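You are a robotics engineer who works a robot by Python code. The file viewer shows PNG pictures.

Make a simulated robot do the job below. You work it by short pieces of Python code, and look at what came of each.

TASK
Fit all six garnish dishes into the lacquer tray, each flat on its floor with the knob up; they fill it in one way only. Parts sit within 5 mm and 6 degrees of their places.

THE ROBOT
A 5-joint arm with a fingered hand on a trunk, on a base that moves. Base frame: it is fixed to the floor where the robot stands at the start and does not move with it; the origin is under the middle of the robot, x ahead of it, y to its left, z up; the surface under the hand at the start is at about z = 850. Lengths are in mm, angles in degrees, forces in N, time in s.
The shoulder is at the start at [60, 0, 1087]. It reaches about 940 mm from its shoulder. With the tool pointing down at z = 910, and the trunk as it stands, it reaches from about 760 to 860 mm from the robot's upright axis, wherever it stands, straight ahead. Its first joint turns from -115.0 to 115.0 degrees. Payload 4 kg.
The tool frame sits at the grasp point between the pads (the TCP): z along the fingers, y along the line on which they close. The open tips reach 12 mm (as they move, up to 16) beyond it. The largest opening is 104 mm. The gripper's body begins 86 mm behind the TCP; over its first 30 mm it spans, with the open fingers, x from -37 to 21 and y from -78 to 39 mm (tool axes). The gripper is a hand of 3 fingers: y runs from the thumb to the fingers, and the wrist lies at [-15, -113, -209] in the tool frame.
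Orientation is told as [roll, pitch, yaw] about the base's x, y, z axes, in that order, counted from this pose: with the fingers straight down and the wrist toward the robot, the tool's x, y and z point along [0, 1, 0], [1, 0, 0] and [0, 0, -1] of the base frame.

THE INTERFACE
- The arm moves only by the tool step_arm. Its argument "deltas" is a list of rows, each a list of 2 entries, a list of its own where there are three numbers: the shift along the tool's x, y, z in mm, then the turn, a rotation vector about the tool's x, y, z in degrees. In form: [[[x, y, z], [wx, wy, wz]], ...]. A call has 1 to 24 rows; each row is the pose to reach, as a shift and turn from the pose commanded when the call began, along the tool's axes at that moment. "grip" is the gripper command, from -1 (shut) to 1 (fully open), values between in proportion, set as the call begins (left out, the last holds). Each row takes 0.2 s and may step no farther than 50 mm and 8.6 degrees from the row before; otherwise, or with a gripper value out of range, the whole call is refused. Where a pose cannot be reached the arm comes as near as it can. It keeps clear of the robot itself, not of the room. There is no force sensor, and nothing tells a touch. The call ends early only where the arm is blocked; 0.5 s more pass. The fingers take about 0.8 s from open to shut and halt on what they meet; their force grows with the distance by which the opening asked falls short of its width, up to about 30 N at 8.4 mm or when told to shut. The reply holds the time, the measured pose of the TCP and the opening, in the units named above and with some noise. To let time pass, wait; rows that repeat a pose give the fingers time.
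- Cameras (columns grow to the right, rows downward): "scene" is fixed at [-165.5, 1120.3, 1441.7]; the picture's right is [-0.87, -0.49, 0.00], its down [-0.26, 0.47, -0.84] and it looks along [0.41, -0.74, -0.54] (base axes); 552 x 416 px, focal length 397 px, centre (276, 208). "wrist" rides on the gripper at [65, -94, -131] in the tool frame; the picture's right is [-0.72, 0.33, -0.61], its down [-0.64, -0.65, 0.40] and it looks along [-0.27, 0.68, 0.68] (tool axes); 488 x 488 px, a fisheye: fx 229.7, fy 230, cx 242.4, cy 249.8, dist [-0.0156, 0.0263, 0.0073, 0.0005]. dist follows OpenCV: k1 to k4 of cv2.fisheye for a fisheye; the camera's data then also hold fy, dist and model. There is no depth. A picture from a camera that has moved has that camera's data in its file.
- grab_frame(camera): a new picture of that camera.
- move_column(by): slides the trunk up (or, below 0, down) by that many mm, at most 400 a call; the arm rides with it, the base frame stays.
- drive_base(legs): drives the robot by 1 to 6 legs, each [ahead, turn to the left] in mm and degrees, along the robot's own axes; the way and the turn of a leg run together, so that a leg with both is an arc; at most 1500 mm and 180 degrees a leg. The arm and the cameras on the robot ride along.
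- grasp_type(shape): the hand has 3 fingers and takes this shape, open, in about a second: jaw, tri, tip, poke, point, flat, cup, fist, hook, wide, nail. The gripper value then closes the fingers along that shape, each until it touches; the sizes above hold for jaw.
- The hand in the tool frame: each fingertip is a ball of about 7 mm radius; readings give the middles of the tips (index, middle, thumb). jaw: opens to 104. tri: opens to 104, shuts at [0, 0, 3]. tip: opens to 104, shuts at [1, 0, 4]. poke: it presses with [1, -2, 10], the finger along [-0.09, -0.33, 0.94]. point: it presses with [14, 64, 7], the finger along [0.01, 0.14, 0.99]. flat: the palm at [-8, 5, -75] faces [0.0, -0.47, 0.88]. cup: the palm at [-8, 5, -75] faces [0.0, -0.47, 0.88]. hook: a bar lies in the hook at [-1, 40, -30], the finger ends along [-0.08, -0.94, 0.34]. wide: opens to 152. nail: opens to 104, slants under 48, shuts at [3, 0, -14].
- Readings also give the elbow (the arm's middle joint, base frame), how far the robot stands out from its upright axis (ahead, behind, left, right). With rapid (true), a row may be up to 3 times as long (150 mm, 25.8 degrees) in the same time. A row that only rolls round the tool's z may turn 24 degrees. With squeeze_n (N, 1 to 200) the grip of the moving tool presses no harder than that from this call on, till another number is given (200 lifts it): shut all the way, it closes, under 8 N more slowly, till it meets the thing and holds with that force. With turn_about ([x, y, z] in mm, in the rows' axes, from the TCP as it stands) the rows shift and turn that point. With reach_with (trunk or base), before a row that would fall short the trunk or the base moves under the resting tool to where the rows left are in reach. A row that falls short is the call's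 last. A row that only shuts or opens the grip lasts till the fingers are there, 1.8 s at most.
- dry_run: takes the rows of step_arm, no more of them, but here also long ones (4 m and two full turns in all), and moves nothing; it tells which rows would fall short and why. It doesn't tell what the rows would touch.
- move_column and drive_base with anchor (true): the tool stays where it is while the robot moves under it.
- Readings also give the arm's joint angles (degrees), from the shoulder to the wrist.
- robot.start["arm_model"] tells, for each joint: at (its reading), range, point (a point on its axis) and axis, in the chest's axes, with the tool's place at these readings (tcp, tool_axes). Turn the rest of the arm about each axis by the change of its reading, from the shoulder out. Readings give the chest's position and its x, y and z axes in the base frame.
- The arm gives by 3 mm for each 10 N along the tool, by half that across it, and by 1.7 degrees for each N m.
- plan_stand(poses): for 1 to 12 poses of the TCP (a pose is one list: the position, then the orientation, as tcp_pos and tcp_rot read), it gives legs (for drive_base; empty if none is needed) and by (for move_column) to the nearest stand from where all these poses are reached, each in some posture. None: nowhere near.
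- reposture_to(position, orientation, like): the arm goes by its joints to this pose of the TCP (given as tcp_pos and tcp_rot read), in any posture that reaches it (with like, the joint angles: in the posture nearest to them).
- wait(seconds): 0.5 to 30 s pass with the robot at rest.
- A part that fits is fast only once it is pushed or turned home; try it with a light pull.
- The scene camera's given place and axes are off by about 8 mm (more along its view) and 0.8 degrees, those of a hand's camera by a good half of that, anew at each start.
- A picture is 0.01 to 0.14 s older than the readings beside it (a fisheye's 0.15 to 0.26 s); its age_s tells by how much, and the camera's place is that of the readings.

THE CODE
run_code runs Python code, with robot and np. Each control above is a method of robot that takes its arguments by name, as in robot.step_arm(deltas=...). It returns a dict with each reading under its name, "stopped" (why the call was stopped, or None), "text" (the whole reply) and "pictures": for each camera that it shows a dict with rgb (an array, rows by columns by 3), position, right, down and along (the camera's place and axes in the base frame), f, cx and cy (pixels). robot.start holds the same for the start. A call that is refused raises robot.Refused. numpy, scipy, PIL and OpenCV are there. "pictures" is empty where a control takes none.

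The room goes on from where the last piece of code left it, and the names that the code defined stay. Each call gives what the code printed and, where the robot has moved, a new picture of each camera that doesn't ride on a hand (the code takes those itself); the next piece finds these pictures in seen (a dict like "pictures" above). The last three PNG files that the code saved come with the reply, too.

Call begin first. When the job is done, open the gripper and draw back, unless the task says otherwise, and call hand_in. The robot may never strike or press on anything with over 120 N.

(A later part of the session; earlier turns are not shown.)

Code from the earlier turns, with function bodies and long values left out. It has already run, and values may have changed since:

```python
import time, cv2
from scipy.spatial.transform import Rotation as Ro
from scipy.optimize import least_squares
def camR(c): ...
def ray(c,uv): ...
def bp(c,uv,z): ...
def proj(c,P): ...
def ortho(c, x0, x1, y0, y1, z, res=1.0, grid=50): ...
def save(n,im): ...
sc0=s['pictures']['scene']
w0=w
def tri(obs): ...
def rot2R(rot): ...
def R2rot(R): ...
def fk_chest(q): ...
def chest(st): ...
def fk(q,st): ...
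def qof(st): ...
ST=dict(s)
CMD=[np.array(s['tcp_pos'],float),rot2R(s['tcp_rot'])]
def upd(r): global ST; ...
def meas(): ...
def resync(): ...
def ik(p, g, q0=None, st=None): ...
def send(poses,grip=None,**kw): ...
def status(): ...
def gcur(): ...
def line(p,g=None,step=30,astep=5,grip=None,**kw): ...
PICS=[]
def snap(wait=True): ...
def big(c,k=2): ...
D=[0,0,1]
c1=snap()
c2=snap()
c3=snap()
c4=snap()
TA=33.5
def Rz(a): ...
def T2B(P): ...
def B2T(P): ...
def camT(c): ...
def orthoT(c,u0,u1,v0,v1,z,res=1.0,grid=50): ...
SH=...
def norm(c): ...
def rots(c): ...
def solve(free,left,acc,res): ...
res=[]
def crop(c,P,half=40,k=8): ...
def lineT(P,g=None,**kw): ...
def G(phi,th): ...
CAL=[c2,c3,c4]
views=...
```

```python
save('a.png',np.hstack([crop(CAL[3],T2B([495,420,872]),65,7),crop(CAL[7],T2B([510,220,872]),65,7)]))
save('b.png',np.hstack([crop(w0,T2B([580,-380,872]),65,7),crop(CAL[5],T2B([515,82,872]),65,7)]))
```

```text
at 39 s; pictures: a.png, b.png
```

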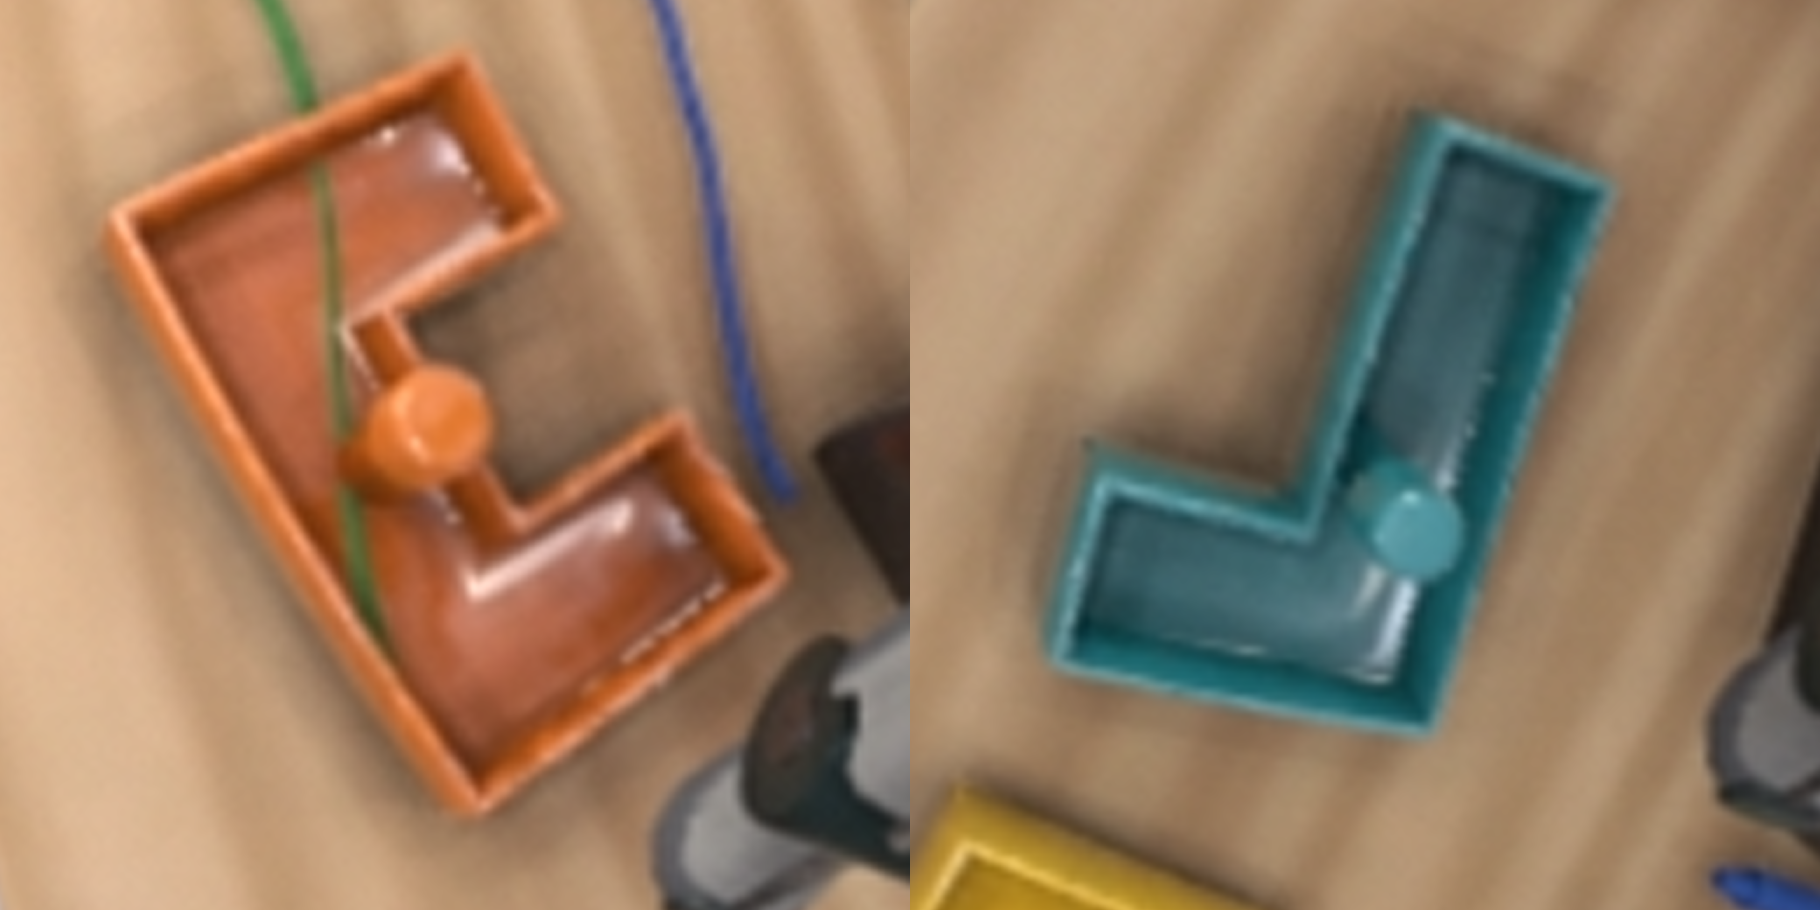

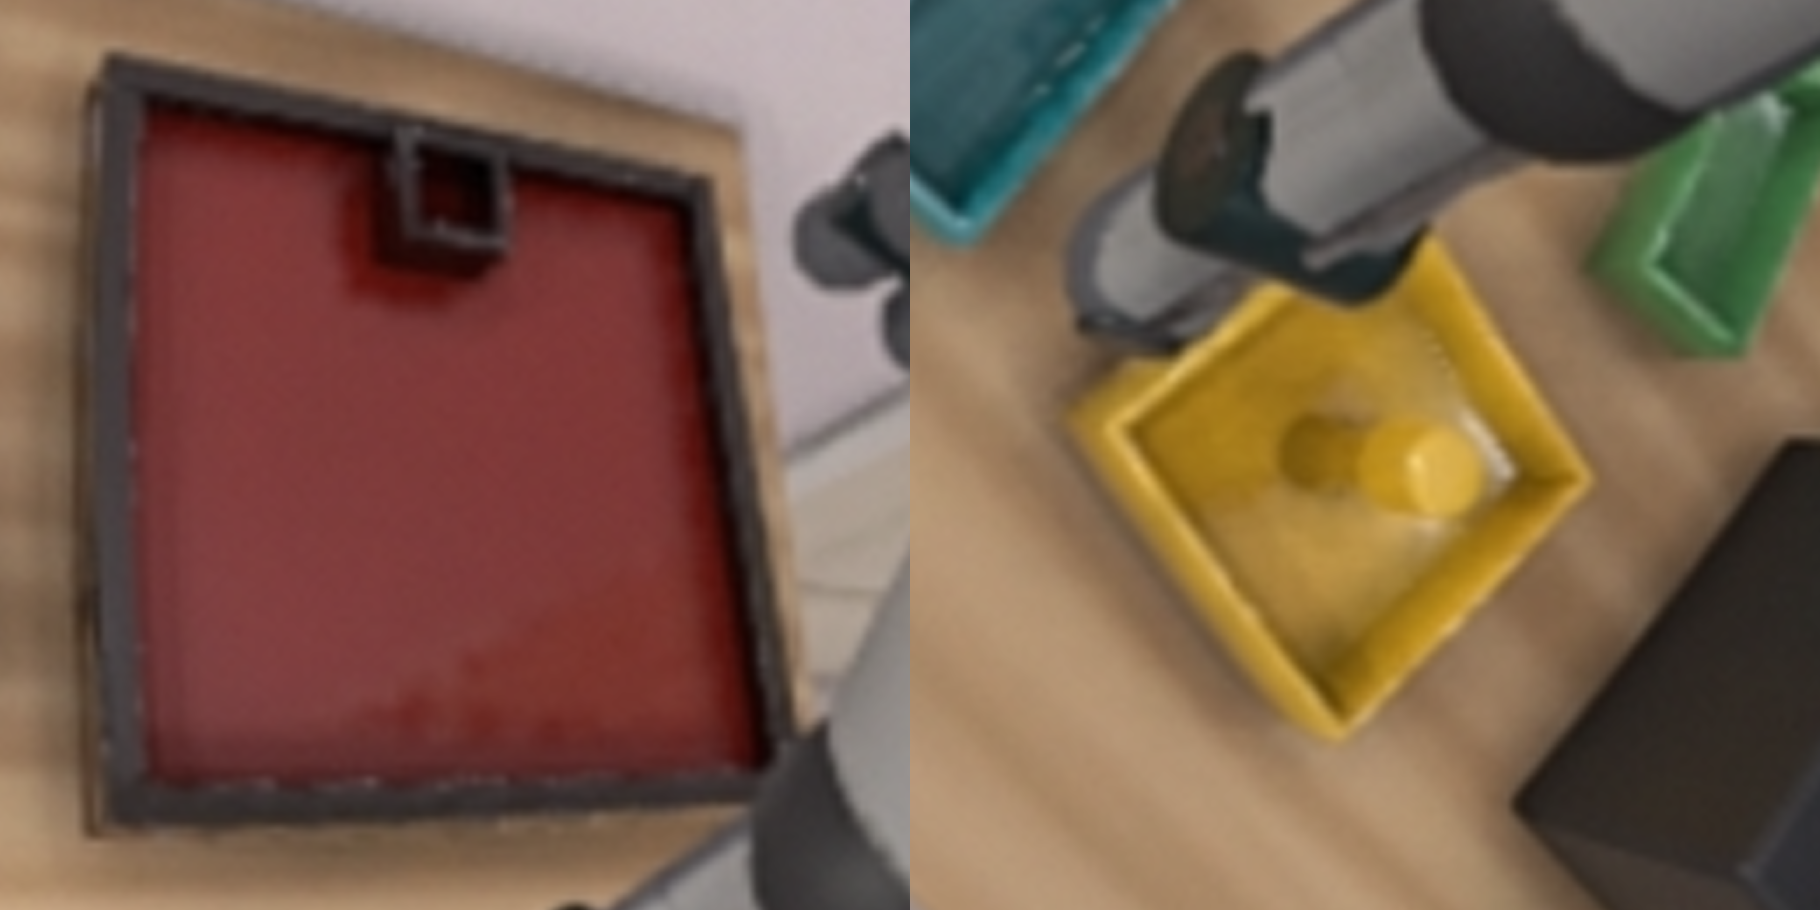

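```python
from scipy.ndimage import map_coordinates, gaussian_filter1d
CELLS={n:sorted(cc) for n,(k,cc) in res[0].items()}
def outline(cells):
    S={(2-r,2-c) for r,c in cells}; E={}
    for x,y in S:
        if (x+1,y) not in S: E[(x+.5,y-.5)]=(x+.5,y+.5)
        if (x,y+1) not in S: E[(x+.5,y+.5)]=(x-.5,y+.5)
        if (x-1,y) not in S: E[(x-.5,y+.5)]=(x-.5,y-.5)
        if (x,y-1) not in S: E[(x-.5,y-.5)]=(x+.5,y-.5)
    v=[min(E)]
    while E[v[-1]]!=v[0]: v.append(E[v[-1]])
    v=np.array(v); keep=[i for i in range(len(v)) if not np.allclose(v[i]-v[i-1],v[(i+1)%len(v)]-v[i])]
    v=v[keep]; d=np.roll(v,-1,0)-v; d/=np.linalg.norm(d,axis=1)[:,None]; nr=np.stack([d[:,1],-d[:,0]],1)
    cen=np.mean(list(S),0)
    return v-cen,nr,nr+np.roll(nr,1,0),cen
OUT={n:outline(c) for n,c in CELLS.items()}
GEO=dict(p=42.,s=1.5,h=22.,z0=850.)
def poly(n,geo=None,extra=0):
    geo=geo or GEO; v,nr,vn,cen=OUT[n]; return v*geo['p']-vn*(geo['s']+extra)
def inpoly(P,V):
    x,y=P[:,0,None],P[:,1,None]; a=V[None]; b=np.roll(V,-1,0)[None]
    c=((a[...,1]>y)!=(b[...,1]>y))&(x<(b[...,0]-a[...,0])*(y-a[...,1])/(b[...,1]-a[...,1]+1e-12)+a[...,0])
    return c.sum(1)%2==1
def corr(c,he):
    d=dict(c); R=camR(c); d['position']=c['position']+R@he[:3]; R=R@Ro.from_rotvec(he[3:6],degrees=True).as_matrix()
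    d['right'],d['down'],d['along']=R.T
    if len(he)>6: d['f']=c['f']*(1+he[6]/100); d['fy']=c['fy']*(1+he[6]/100); d['cx']=c['cx']+he[7]; d['cy']=c['cy']+he[8]
    return d
HE=np.zeros(6)
def pose3(x,y,a,z=None): return Rz(a),np.array([x,y,GEO['z0'] if z is None else z])
def localpts(n,ei,t,top,geo=None):
    geo=geo or GEO; V=poly(n,geo); W=np.roll(V,-1,0)
    return np.c_[V[ei]+(W[ei]-V[ei])*t[:,None],top*geo['h']]
def silh(n,c,R,T,sp=4.):
    V=poly(n); nr=OUT[n][1]; cl=R.T@(c['position']-T); ei=[];tt=[];top=[]
    for i in range(len(V)):
        L=np.linalg.norm(V[(i+1)%len(V)]-V[i]); ts=np.arange(4,L-3.9,sp)/L
        f=(cl[:2]-V[i])@nr[i]>0
        ei+=[i]*len(ts); tt+=list(ts); top+=[0 if f else 1]*len(ts)
    ei=np.array(ei);tt=np.array(tt);top=np.array(top); P=localpts(n,ei,tt,top)
    Q=P.copy(); Q[:,:2]+=nr[ei]*3; ok=np.ones(len(P),bool)
    for z in np.linspace(0,GEO['h'],6):
        X=Q+(cl-Q)*((z-Q[:,2])/(cl[2]-Q[:,2]))[:,None]; ok&=~inpoly(X,V)
    return ei[ok],tt[ok],top[ok]
def profiles(c,P,Pt,Pn,rng):
    uv=proj(c,P); tg=proj(c,Pt)-uv; tg/=np.linalg.norm(tg,axis=1)[:,None]; nn=np.stack([tg[:,1],-tg[:,0]],1)
    nn*=np.sign(((proj(c,Pn)-uv)*nn).sum(1))[:,None]
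    ts=np.arange(-rng-3,rng+3.01,.25); im=c['rgb'].astype(float); pr=0
    for o in (-1.5,0,1.5):
        X=uv[:,None]+nn[:,None]*ts[None,:,None]+tg[:,None]*o
        pr=pr+np.stack([map_coordinates(im[...,k],[X[...,1],X[...,0]],order=1,cval=0) for k in range(3)],-1)/3
    return uv,nn,ts,pr
COL={'O':[190,95,45],'T':[45,120,125],'B':[60,80,160],'G':[70,135,65],'Y':[195,150,35],'W':[190,185,180]}
WOOD=np.array([165,130,100.])
def ang(a,b): return np.degrees(np.arccos(np.clip((a*b).sum(-1)/(np.linalg.norm(a,axis=-1)*np.linalg.norm(b,axis=-1)+1e-9),-1,1)))
def measure(n,c,R,T,rng=4,bg=WOOD,bgtol=6):
    ei,tt,top=silh(n,c,R,T)
    if len(ei)==0: return None
    P=localpts(n,ei,tt,top); nr=np.c_[OUT[n][1][ei],np.zeros(len(ei))]; tg=np.c_[-nr[:,1],nr[:,0],nr[:,2]]
    uv,nn,ts,pr=profiles(c,P@R.T+T,(P+tg)@R.T+T,(P+nr)@R.T+T,rng)
    o=bg/np.linalg.norm(bg); i=np.array(COL[n],float); w=i-(i@o)*o; w/=np.linalg.norm(w)
    g=-gaussian_filter1d(pr@w,2.5,axis=1,order=1)*4; g2=g.copy(); g2[:,np.abs(ts)>rng]=-1e9; k=g2.argmax(1); ar=np.arange(len(k))
    a,b,d=g[ar,k-1],g[ar,k],g[ar,k+1]; off=ts[k]+.25*np.clip(.5*(a-d)/(a-2*b+d-1e-9),-1,1)
    ci=pr[ar,k-8]; co=pr[ar,k+11]
    ok=(b>3)&(ang(co,bg)<bgtol)&(ang(ci,i)<0.62*ang(i,bg))&(np.abs(off)<rng-.2)&(co.sum(1)>120)&(np.hypot(uv[:,0]-244,uv[:,1]-248)<255)&(uv.min(1)>6)&(uv.max(1)<481)
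    return dict(n=n,ei=ei[ok],t=tt[ok],top=top[ok],uv=(uv+nn*off[:,None])[ok],nn=nn[ok])
def resid(m,c,R,T,geo=None): return ((proj(c,localpts(m['n'],m['ei'],m['t'],m['top'],geo)@R.T+T)-m['uv'])*m['nn']).sum(1)
def drawdish(im,c,n,R,T,tf,col=(255,0,255),bottom=False):
    V=poly(n); W=np.roll(V,-1,0)
    for z in ([GEO['h'],0] if bottom else [GEO['h']]):
        P=np.concatenate([np.linspace(a,b,8) for a,b in zip(V,W)]); uv=tf(proj(c,np.c_[P,np.full(len(P),z)]@R.T+T))
        cv2.polylines(im,[(uv*16).astype(np.int32)],True,col,1,cv2.LINE_AA,4)
def cropt(c,P,half=60,k=6):
    u,v=proj(c,P)[0]; return crop(c,P,half,k),(lambda uv:(uv-[u-half,v-half])*k)
# start values in the table frame: centroid u,v and yaw against the target orientation
P0={'B':(519,600,11),'T':(516,214,190),'O':(497,424,17-90),'G':(647,82,14),'Y':(515,82,-2),'W':(648,-178,-102)}
DP={n:np.r_[T2B([u,v,0])[:2],a+TA] for n,(u,v,a) in P0.items()}
VIEWS=[w0,c1]+CAL
def bundle(rng,perview=False):
    global HE
    ms=[]
    for vi,c in enumerate(VIEWS):
        cc=corr(c,HE)
        for n in DP:
            m=measure(n,cc,*pose3(*DP[n]),rng)
            if m is not None and len(m['ei'])>8: ms.append((vi,m))
    names=list(DP); nh=len(HE)
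    def f(x):
        he=x[:nh]; geo=dict(zip(('p','s','h','z0'),x[nh:nh+4])); o=nh+4
        cs=[corr(c,he) for c in VIEWS]
        if perview: cs=[corr(c,x[o+18+6*i:o+24+6*i]) for i,c in enumerate(cs)]
        r=[resid(m,cs[vi],*pose3(*x[o+3*names.index(m['n']):][:3],geo['z0']),geo) for vi,m in ms]
        if perview: r.append((x[o+18:].reshape(-1,6)/[1,1,1,.2,.2,.2]).ravel()*.6)
        return np.concatenate(r+[he[:6]/[5,5,5,.5,.5,.5]*.3])
    x0=np.r_[HE,[GEO[k] for k in ('p','s','h','z0')],np.concatenate([DP[n] for n in names]),np.zeros(6*len(VIEWS) if perview else 0)]
    o=least_squares(f,x0,loss='soft_l1',f_scale=.4,x_scale='jac',max_nfev=30); x=o.x
    HE=x[:nh]; GEO.update(zip(('p','s','h','z0'),x[nh:nh+4]))
    for i,n in enumerate(names): DP[n]=x[nh+4+3*i:nh+7+3*i]
    print(len(o.fun),'med',np.round(np.median(np.abs(o.fun)),3),'HE',np.round(HE,2).tolist(),{k:round(float(v),2) for k,v in GEO.items()})
    return x,ms
for rng in (8,6,4,3,2.5): x,ms=bundle(rng)
for n in DP: print(n,B2T(np.r_[DP[n][:2],0])[:2],round(DP[n][2]-TA,1))
ims=[]
for n,c in (('O',CAL[3]),('T',CAL[7]),('Y',CAL[5]),('B',CAL[3]),('G',c2),('W',c1)):
    cc=corr(c,HE); R,T=pose3(*DP[n]); im,tf=cropt(cc,T+[0,0,20],55,5); drawdish(im,cc,n,R,T,tf,bottom=True); ims.append(im)
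save('a.png',np.vstack([np.hstack(ims[:3]),np.hstack(ims[3:])]))
```

```text
3477 med 0.36 HE [4.18, 0.38, 3.9, -0.12, -0.0, -0.11] {'p': 40.33, 's': 1.79, 'h': 17.64, 'z0': 853.04}
3442 med 0.365 HE [4.22, 0.24, 4.0, -0.13, -0.0, -0.11] {'p': 40.29, 's': 1.79, 'h': 17.55, 'z0': 853.19}
3460 med 0.364 HE [4.29, 0.2, 4.0, -0.13, -0.01, -0.11] {'p': 40.27, 's': 1.77, 'h': 17.53, 'z0': 853.24}
3449 med 0.358 HE [4.3, 0.21, 4.02, -0.13, -0.01, -0.11] {'p': 40.29, 's': 1.79, 'h': 17.46, 'z0': 853.3}
3429 med 0.352 HE [4.32, 0.21, 4.03, -0.13, -0.02, -0.11] {'p': 40.31, 's': 1.82, 'h': 17.47, 'z0': 853.33}
B [528.2 603. ] 12.1
T [520.3 217.1] 193.2
O [500.9 424. ] -71.3
G [656.9  78.2] 14.1
Y [520.4  78.9] -3.0
W [ 658.7 -182.8] -104.0
at 39 s; pictures: a.png
```

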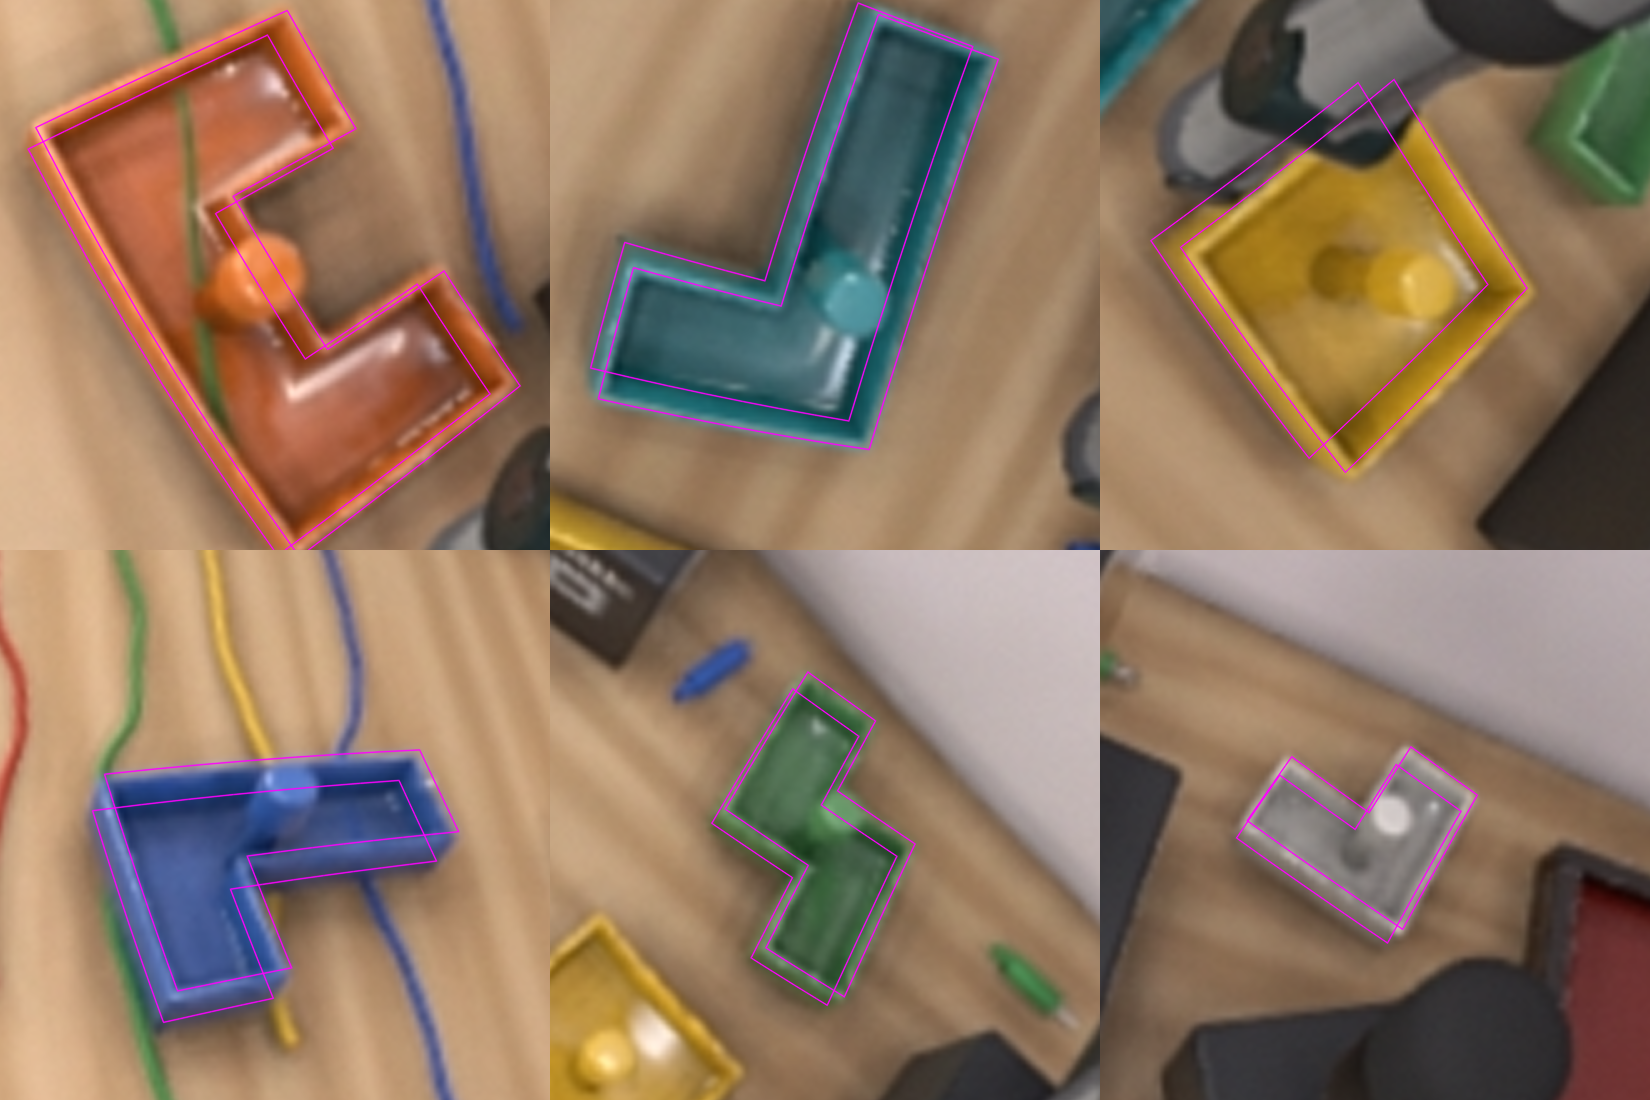

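```python
HE6=HE.copy()
x,ms=bundle(3,True); print(np.round(x[6+22:].reshape(-1,6),2).tolist())
HE=np.r_[HE6,0,0,0]
for rng in (3,2.5): x,ms=bundle(rng)
x,ms=bundle(3,True); 
for r_ in np.round(x[9+22:].reshape(-1,6),2).tolist(): print(r_)
```

```text
3517 med 0.22 HE [4.92, -1.26, 5.81, -0.53, -0.36, -0.01] {'p': 40.08, 's': 1.6, 'h': 17.32, 'z0': 851.97}
[[-0.41, 0.69, 0.78, -0.32, -0.03, -0.12], [-0.29, 0.21, 2.27, -0.24, -0.03, -0.04], [0.28, 1.38, -0.01, 0.19, -0.03, 0.07], [0.67, -1.01, -0.38, -0.0, -0.06, 0.05], [0.36, -0.56, 1.57, -0.06, 0.01, -0.02], [2.28, 1.23, -1.6, 0.21, -0.1, 0.09], [-0.58, -0.16, -0.96, -0.08, -0.13, 0.05], [-2.03, -1.03, -0.59, 0.06, 0.03, -0.01], [0.46, -0.48, 0.23, -0.07, 0.19, -0.14], [0.33, -0.02, 0.23, 0.28, -0.01, 0.1], [-2.28, -0.03, 0.22, -0.09, 0.27, -0.06], [-0.0, 0.29, -0.52, 0.13, 0.04, -0.0]]
3440 med 0.354 HE [4.28, 0.16, 2.13, -0.26, -0.58, -0.09, 0.52, -2.25, 0.38] {'p': 40.28, 's': 1.78, 'h': 17.52, 'z0': 853.63}
3407 med 0.346 HE [4.16, 0.19, 2.29, -0.28, -0.58, -0.09, 0.48, -2.32, 0.49] {'p': 40.31, 's': 1.83, 'h': 17.54, 'z0': 853.64}
3507 med 0.215 HE [5.6, -1.34, 1.32, -0.52, -0.25, -0.07, 1.1, 0.78, 0.13] {'p': 39.92, 's': 1.48, 'h': 16.84, 'z0': 853.51}
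[-0.82, 0.4, 0.36, -0.1, -0.21, -0.1]
[-0.48, 0.06, 2.33, -0.01, -0.2, -0.07]
[0.81, 1.53, -0.46, 0.3, -0.12, 0.06]
[1.03, -0.75, -1.01, 0.01, -0.07, 0.06]
[0.39, -0.86, 1.29, -0.18, 0.05, -0.03]
[2.16, 0.69, -1.22, 0.02, -0.0, 0.07]
[-0.55, -0.02, -0.81, -0.08, -0.04, 0.06]
[-1.75, -0.33, -0.29, 0.22, 0.05, 0.03]
[1.28, -0.26, 0.27, -0.06, 0.08, -0.1]
[-0.11, -0.09, 0.2, 0.19, 0.12, 0.07]
[-2.38, -0.03, 0.15, -0.09, 0.34, -0.05]
[0.11, 0.2, 0.19, 0.01, 0.04, -0.03]
at 39 s; pictures: none, as the robot has not moved
```

```python
HE=HE6.copy()
x,ms=bundle(3,True); PV=x[6+22:].reshape(-1,6)
rel=[(c['tcp'][1].T@(c['position']-c['tcp'][0]),c['tcp'][1].T@camR(c)) for c in PICS[:11]]
MP=np.mean([a for a,b in rel],0); MR=Ro.from_matrix([b for a,b in rel]).mean().as_matrix()
def cam2tcp(c):
    R=camR(c)@MR.T; U,_,V=np.linalg.svd(R); R=U@V; return c['position']-R@MP,R
cm=[None,[500,120,1150],[400,330,1150],[260,460,1150],[215,560,1100]]+[T2B(P) for P,g in views]
for i,c in enumerate(VIEWS):
    if i==0: continue
    # move the per-view error into the world at the dish plane
    ca=corr(c,HE); cb=corr(ca,PV[i]); dR=camR(cb)@camR(ca).T
    p,R=cam2tcp(c); pt=cb['position']+dR@(p-ca['position'])
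    pf,Rf=fk(qof(c['st']),c['st'])
    Y=Rz(-c['st']['joint angles'][0])
    print(i,'vision-camread',(pt-p)@Y,np.round(Ro.from_matrix(dR).as_rotvec(degrees=True)@Y,2).tolist(),'cmd-camread',(cm[i]-p)@Y,'tcpread-camread',(c['tcp'][0]-p)@Y,'fk-camread',(pf-p)@Y)
```

```text
3496 med 0.223 HE [4.79, -1.36, 6.48, -0.58, -0.39, 0.07] {'p': 40.13, 's': 1.61, 'h': 17.4, 'z0': 850.94}
1 vision-camread [ 1.  -1.3 -3. ] [-0.06, 0.29, -0.06] cmd-camread [-0.  -2.   0.3] tcpread-camread [ 0.7 -0.6  0. ] fk-camread [ 0.2 -0.7  0.6]
2 vision-camread [-0.7 -0.9 -0.5] [0.14, -0.14, 0.06] cmd-camread [-0.4 -1.   2.8] tcpread-camread [0.1 0.3 1.2] fk-camread [0.4 1.1 2. ]
3 vision-camread [0.6 0.3 1.2] [0.07, 0.02, -0.01] cmd-camread [-1.6 -2.4  2.4] tcpread-camread [0.  1.1 0.5] fk-camread [-0.4  0.8  1.3]
4 vision-camread [ 1.5 -0.5 -0.5] [-0.05, 0.03, -0.03] cmd-camread [-1.4 -2.5  0.6] tcpread-camread [ 1.  -0.4 -0.8] fk-camread [ 0.7 -0.5  0.8]
5 vision-camread [-0.5 -1.4  2.1] [0.19, -0.11, 0.09] cmd-camread [-2.3 -0.   1.5] tcpread-camread [-0.9 -1.2  1.2] fk-camread [-0.2 -0.9  3.1]
6 vision-camread [-1.1  1.   0.1] [0.08, 0.1, -0.04] cmd-camread [-4.1 -1.1  0.9] tcpread-camread [-0.8  0.6 -0.5] fk-camread [-1.1  0.4  1. ]
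7 vision-camread [-0.4  2.4 -0.4] [-0.03, -0.06, 0.02] cmd-camread [-1.2  2.4  0. ] tcpread-camread [-0.3 -0.2 -0.3] fk-camread [0.7 1.8 1. ]
8 vision-camread [ 0.  -1.3  0.2] [-0.23, 0.14, 0.03] cmd-camread [-1.2 -0.6  0.4] tcpread-camread [ 0.2 -0.2  0.4] fk-camread [-0.6 -1.1  0.6]
9 vision-camread [ 0.5  0.9 -0.1] [0.3, -0.03, 0.13] cmd-camread [-1.8 -1.  -0.5] tcpread-camread [-1.2 -0.2 -0.9] fk-camread [-0.4 -0.1  0.9]
10 vision-camread [ 0.2  1.2 -0.6] [-0.26, 0.08, -0.18] cmd-camread [-1.8  0.2 -0.9] tcpread-camread [-0.2  0.2 -0.8] fk-camread [0.2 0.7 0.8]
11 vision-camread [-0.2  0.1  0.3] [0.04, -0.06, 0.11] cmd-camread [-3.4 -0.6  0. ] tcpread-camread [1.2 0.1 0.1] fk-camread [-0.6 -0.2  0.6]
at 39 s; pictures: none, as the robot has not moved
```

```python
HE=np.array([4.7,-0.9,5.6,-0.45,-0.28,0.0]); GEO.update(p=40.1,s=1.6,h=17.5,z0=851.5)
def C(c): return corr(c,HE)
zs=(890,895,900,905,910)
rows=[]
for n,cs in (('O',(CAL[3],CAL[5],CAL[8])),('Y',(c1,c2,CAL[4]))):
    P=B2T(np.r_[DP[n][:2],0])
    for c in cs: rows.append(np.hstack([orthoT(C(c),round(P[0])-35,round(P[0])+35,round(P[1])-35,round(P[1])+35,z,0.25,10)[:280,:280] for z in zs]))
save('a.png',np.vstack(rows))
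save('b.png',np.vstack([np.hstack([orthoT(C(c),440,740,-280,60,z,0.8,50) for z in (1000,1030,1050,1070)]) for c in (w0,c1,c2)]))
for z in (750,800,850,900): print(z,B2T(bp(sc0,[(1400/3,470/3),(1655/3,712/3),(1500/3,381/3)],z)))
print('leg foot',B2T(bp(sc0,[(1440/3,1240/3),(1415/3,1215/3)],0)),'counter foot',B2T(bp(sc0,[(822/3,462/3),(1130/3,450/3)],0)),'bin',B2T(bp(C(c1),[(680/2,750/2)],0)))
```

```text
750 [[-407.2 -397.3  750. ]
 [-390.1  155.4  750. ]
 [-727.  -709.3  750. ]]
800 [[-343.  -294.4  800. ]
 [-327.2  218.3  800. ]
 [-639.8 -583.9  800. ]]
850 [[-278.9 -191.6  850. ]
 [-264.3  281.2  850. ]
 [-552.5 -458.5  850. ]]
900 [[-214.7  -88.7  900. ]
 [-201.4  344.1  900. ]
 [-465.2 -333.1  900. ]]
leg foot [[-341.9  242.     0. ]
 [-326.8  208.2    0. ]] counter foot [[  265.8 -2114.9     0. ]
 [ -643.5 -2132.      0. ]] bin [[  478.  -2372.8     0. ]]
at 39 s; pictures: a.png, b.png
```

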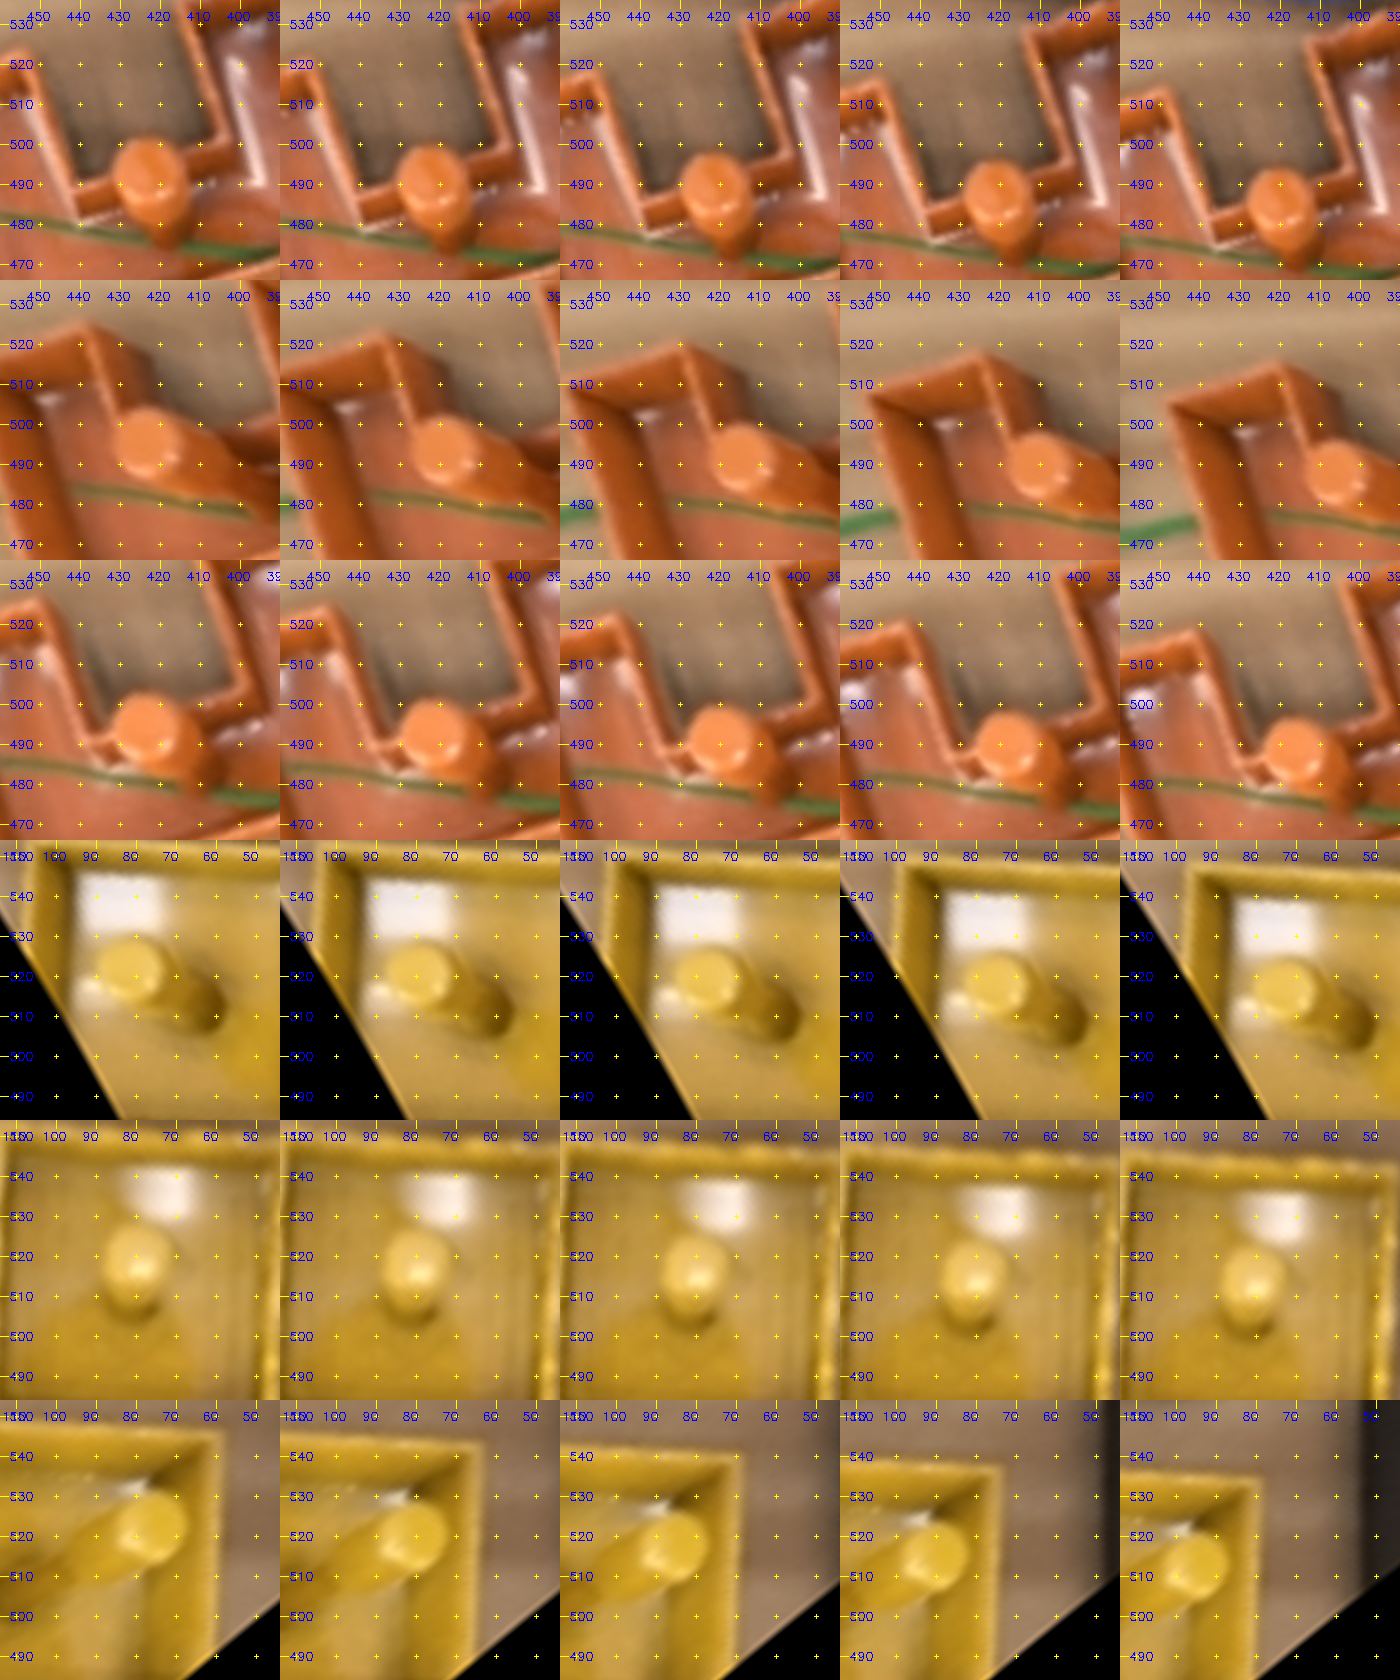

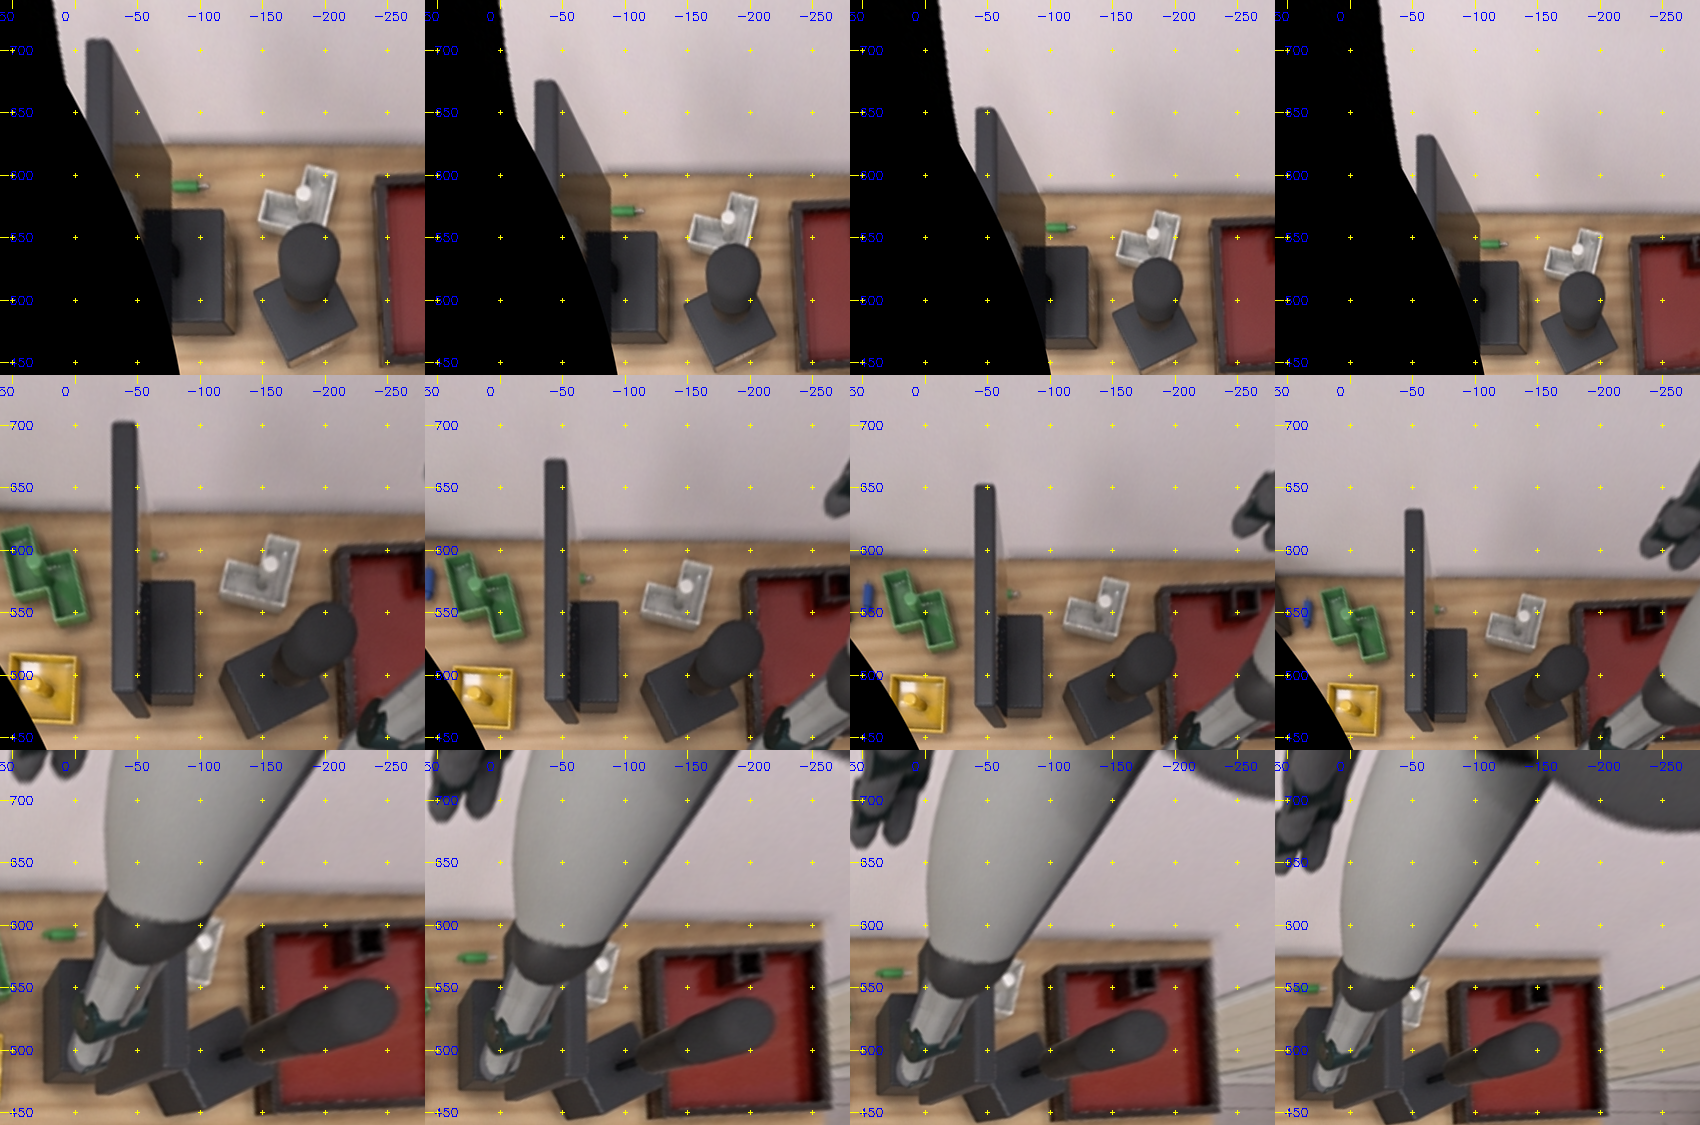

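```python
lineT([480,380,1160],D); lineT([480,0,1160],D); lineT([540,-380,1160],D); TV=[snap()]
for P,g in [([570,-470,1060],G(0,10)),([560,-480,990],G(0,10)),([590,-520,1000],G(-15,15))]:
    q,R,e=ik(T2B(P),g); print(P,q,round(e,2),'wrist',B2T(T2B(P)+R@[-15,-113,-209]),'cam',B2T(T2B(P)+R@[65,-94,-131]))
    lineT(P,g); TV.append(snap()); status()
save('a.png',np.vstack([np.hstack([big(c) for c in TV[:2]]),np.hstack([big(c) for c in TV[2:]])]))
```

```text
[570, -470, 1060] [ 7.8 40.5 61.2 51.3 -0. ] 0.0 wrist [ 503.8 -431.8 1285.4] cam [ 560.5 -375.1 1205.3]
t 50.0 tcp [ 733.1  -74.2 1059.4] rot [ 0.   9.9 -7.6] err [-1.6  3.1 -0.6] [-0.  -0.1  0.2] w 103.5 q [ 7.6 40.4 61.6 51.   0. ] base [-0.3, -0.9, 0.0] chestz 1087.5
[560, -480, 990] [ 9.  43.  68.4 41.6 -0. ] 0.0 wrist [ 494.6 -440.4 1215.4] cam [ 552.4 -384.9 1135.3]
t 51.5 tcp [732.9 -89.6 988.8] rot [ 0.1 10.  -8.9] err [ 1.   1.6 -1.2] [ 0.1 -0.   0.1] w 103.5 q [ 8.8 43.  68.6 41.4  0.1] base [-0.3, -0.9, 0.0] chestz 1087.5
[590, -520, 1000] [11.1 51.3 52.9 49.7 34.6] 0.0 wrist [ 506.7 -483.5 1220. ] cam [ 601.  -458.8 1162.3]
t 54.0 tcp [ 779.4 -106.8 1000.8] rot [ 14.9  14.8 -39.3] err [0.4 1.2 0.8] [ 0.1  0.3 -0.2] w 103.5 q [11.  51.3 52.6 50.1 35. ] base [-0.3, -0.9, 0.0] chestz 1087.5
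at 54 s; pictures: scene, a.png
```

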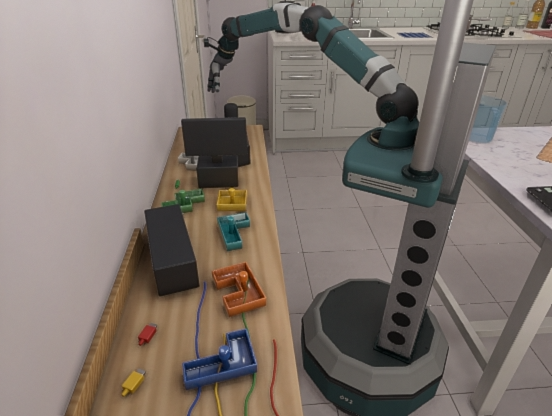

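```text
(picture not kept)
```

```python
TG=dict(Ho=112.,Hi=102.,z=870.)
TP=np.r_[T2B([585,-388,0])[:2],TA+2.5]
SN=np.array([[1,0],[0,1],[-1,0],[0,-1.]]); STg=np.c_[-SN[:,1],SN[:,0]]
def traypts(si,t,inner,tp=None,tg=None):
    tp=TP if tp is None else tp; tg=tg or TG
    H=np.where(inner,tg['Hi'],tg['Ho']); L=SN[si]*H[:,None]+STg[si]*t[:,None]
    return np.c_[L,np.full(len(t),tg['z'])]@Rz(tp[2]).T+[tp[0],tp[1],0]
def traymeas(c,rng=4,useinner=True):
    cl=Rz(TP[2]).T@(c['position']-[TP[0],TP[1],0]); out=[]
    for inner in ((0,1) if useinner else (0,)):
        for si in range(4):
            t=np.arange(-96,97,4.)
            if inner and si==0: t=t[np.abs(t)>32]
            dcam=cl[:2]@SN[si]
            if not inner and dcam>TG['Ho']: continue
            S=np.full(len(t),si); I=np.full(len(t),inner); P=traypts(S,t,I); Rt=Rz(TP[2])
            uv,nn,ts,pr=profiles(c,P,P+Rt@np.r_[STg[si],0],P+Rt@np.r_[SN[si],0]*(-1 if inner else 1),rng)
            if not inner: f=pr@[.6,.5,.3]
            elif dcam>TG['Hi']: f=pr@[1,-.5,-.5]
            else: f=-pr@[0,.7,.7]
            g=gaussian_filter1d(f,2.5,axis=1,order=1)*4; g2=g.copy(); g2[:,np.abs(ts)>rng]=-1e9; k=g2.argmax(1); ar=np.arange(len(k))
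            a,b,d=g[ar,k-1],g[ar,k],g[ar,k+1]; off=ts[k]+.25*np.clip(.5*(a-d)/(a-2*b+d-1e-9),-1,1)
            ci=pr[ar,k-8]; co=pr[ar,k+10]
            ok=(b>6)&(ci.mean(1)<95)&(ci.mean(1)>30)&(ang(ci,np.array([1,.95,.97]))<7)&(np.abs(off)<rng-.2)&(np.hypot(uv[:,0]-244,uv[:,1]-248)<255)&(uv.min(1)>6)&(uv.max(1)<481)
            ok&=(ang(co,WOOD)<7)&(co.sum(1)>200) if not inner else (co[:,0]>1.25*co[:,1])
            out.append(np.c_[S,t,I,uv+nn*off[:,None],nn][ok])
    return np.concatenate(out)
def trayres(m,c,tp=None,tg=None): return ((proj(c,traypts(m[:,0].astype(int),m[:,1],m[:,2]>0,tp,tg))-m[:,3:5])*m[:,5:7]).sum(1)
def traybundle(cs,rng):
    global TP
    ms=[traymeas(c,rng) for c in cs]
    def f(x):
        tg=dict(zip(('Ho','Hi','z'),x[3:6]))
        return np.concatenate([trayres(m,corr(c,x[6+6*i:12+6*i]),x[:3],tg) for i,(m,c) in enumerate(zip(ms,cs))]+[(x[6:].reshape(-1,6)/[1,1,1,.2,.2,.2]).ravel()*1.5])
    o=least_squares(f,np.r_[TP,TG['Ho'],TG['Hi'],TG['z'],np.zeros(6*len(cs))],loss='soft_l1',f_scale=.4,x_scale='jac')
    TP=o.x[:3]; TG.update(zip(('Ho','Hi','z'),o.x[3:6])); print([len(m) for m in ms],np.median(np.abs(o.fun)),B2T(np.r_[TP[:2],0]),TP[2]-TA,TG)
    return o.x[6:].reshape(-1,6)
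cs=[C(c) for c in TV+[w0,c1,c2]]
for rng in (6,4,3,2.5): pv=traybundle(cs,rng)
print(pv)
def camTray(c,tp=None):
    tp=TP if tp is None else tp; d=dict(c); R=Rz(tp[2])
    d['position']=(c['position']-[tp[0],tp[1],0])@R
    for k in ('right','down','along'): d[k]=c[k]@R
    return d
def orthoTray(c,z,tp=None,res=.3,H=130):
    im=ortho(camTray(c,tp),-H,H,-H,H,z,res,0)
    for hh in (TG['Ho'],TG['Hi']):
        a=int(round((H-hh)/res)); b=int(round((H+hh)/res)); cv2.rectangle(im,(a,a),(b,b),(0,255,255),1)
    return im
g8=lambda im:(255*(im/255.)**.6).astype(np.uint8)
save('a.png',np.vstack([np.hstack([g8(orthoTray(corr(cs[i],pv[i]),TG['z'])) for i in ii]) for ii in ((2,3),(0,4))]))
```

```text
[230, 261, 239, 226, 198, 106, 129] 0.11254854740892839 [ 582.  -386.6    0. ] 2.618912916589636 {'Ho': np.float64(111.48555330655226), 'Hi': np.float64(100.52695670401194), 'z': np.float64(873.2269375907835)}
[277, 293, 264, 241, 198, 106, 129] 0.1177379950515413 [ 582.  -386.8    0. ] 2.6159685772893724 {'Ho': np.float64(111.54552350953615), 'Hi': np.float64(100.58022320867441), 'z': np.float64(873.1721913287384)}
[290, 294, 263, 240, 220, 110, 129] 0.114212845194328 [ 582.  -386.8    0. ] 2.6174806801586286 {'Ho': np.float64(111.55853269819247), 'Hi': np.float64(100.5758119054442), 'z': np.float64(873.1254741043308)}
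[294, 293, 265, 240, 224, 122, 129] 0.115739612847988 [ 581.9 -386.8    0. ] 2.6184499708750835 {'Ho': np.float64(111.53935079813917), 'Hi': np.float64(100.5523594309952), 'z': np.float64(873.1874090644532)}
[[-0.2  0.1  0.1 -0.1  0.2 -0.1]
 [-0.   0.1  0.8 -0.   0.1  0. ]
 [ 0.3  0.2  0.   0.   0.2 -0.1]
 [-0.4  0.2 -0.   0.   0.2 -0. ]
 [ 0.1 -0.  -0.4  0.   0.3 -0. ]
 [ 0.3 -0.1  0.1  0.1  0.3 -0. ]
 [ 0.1 -0.2 -0.1  0.1  0.5 -0. ]]
at 54 s; pictures: a.png
```

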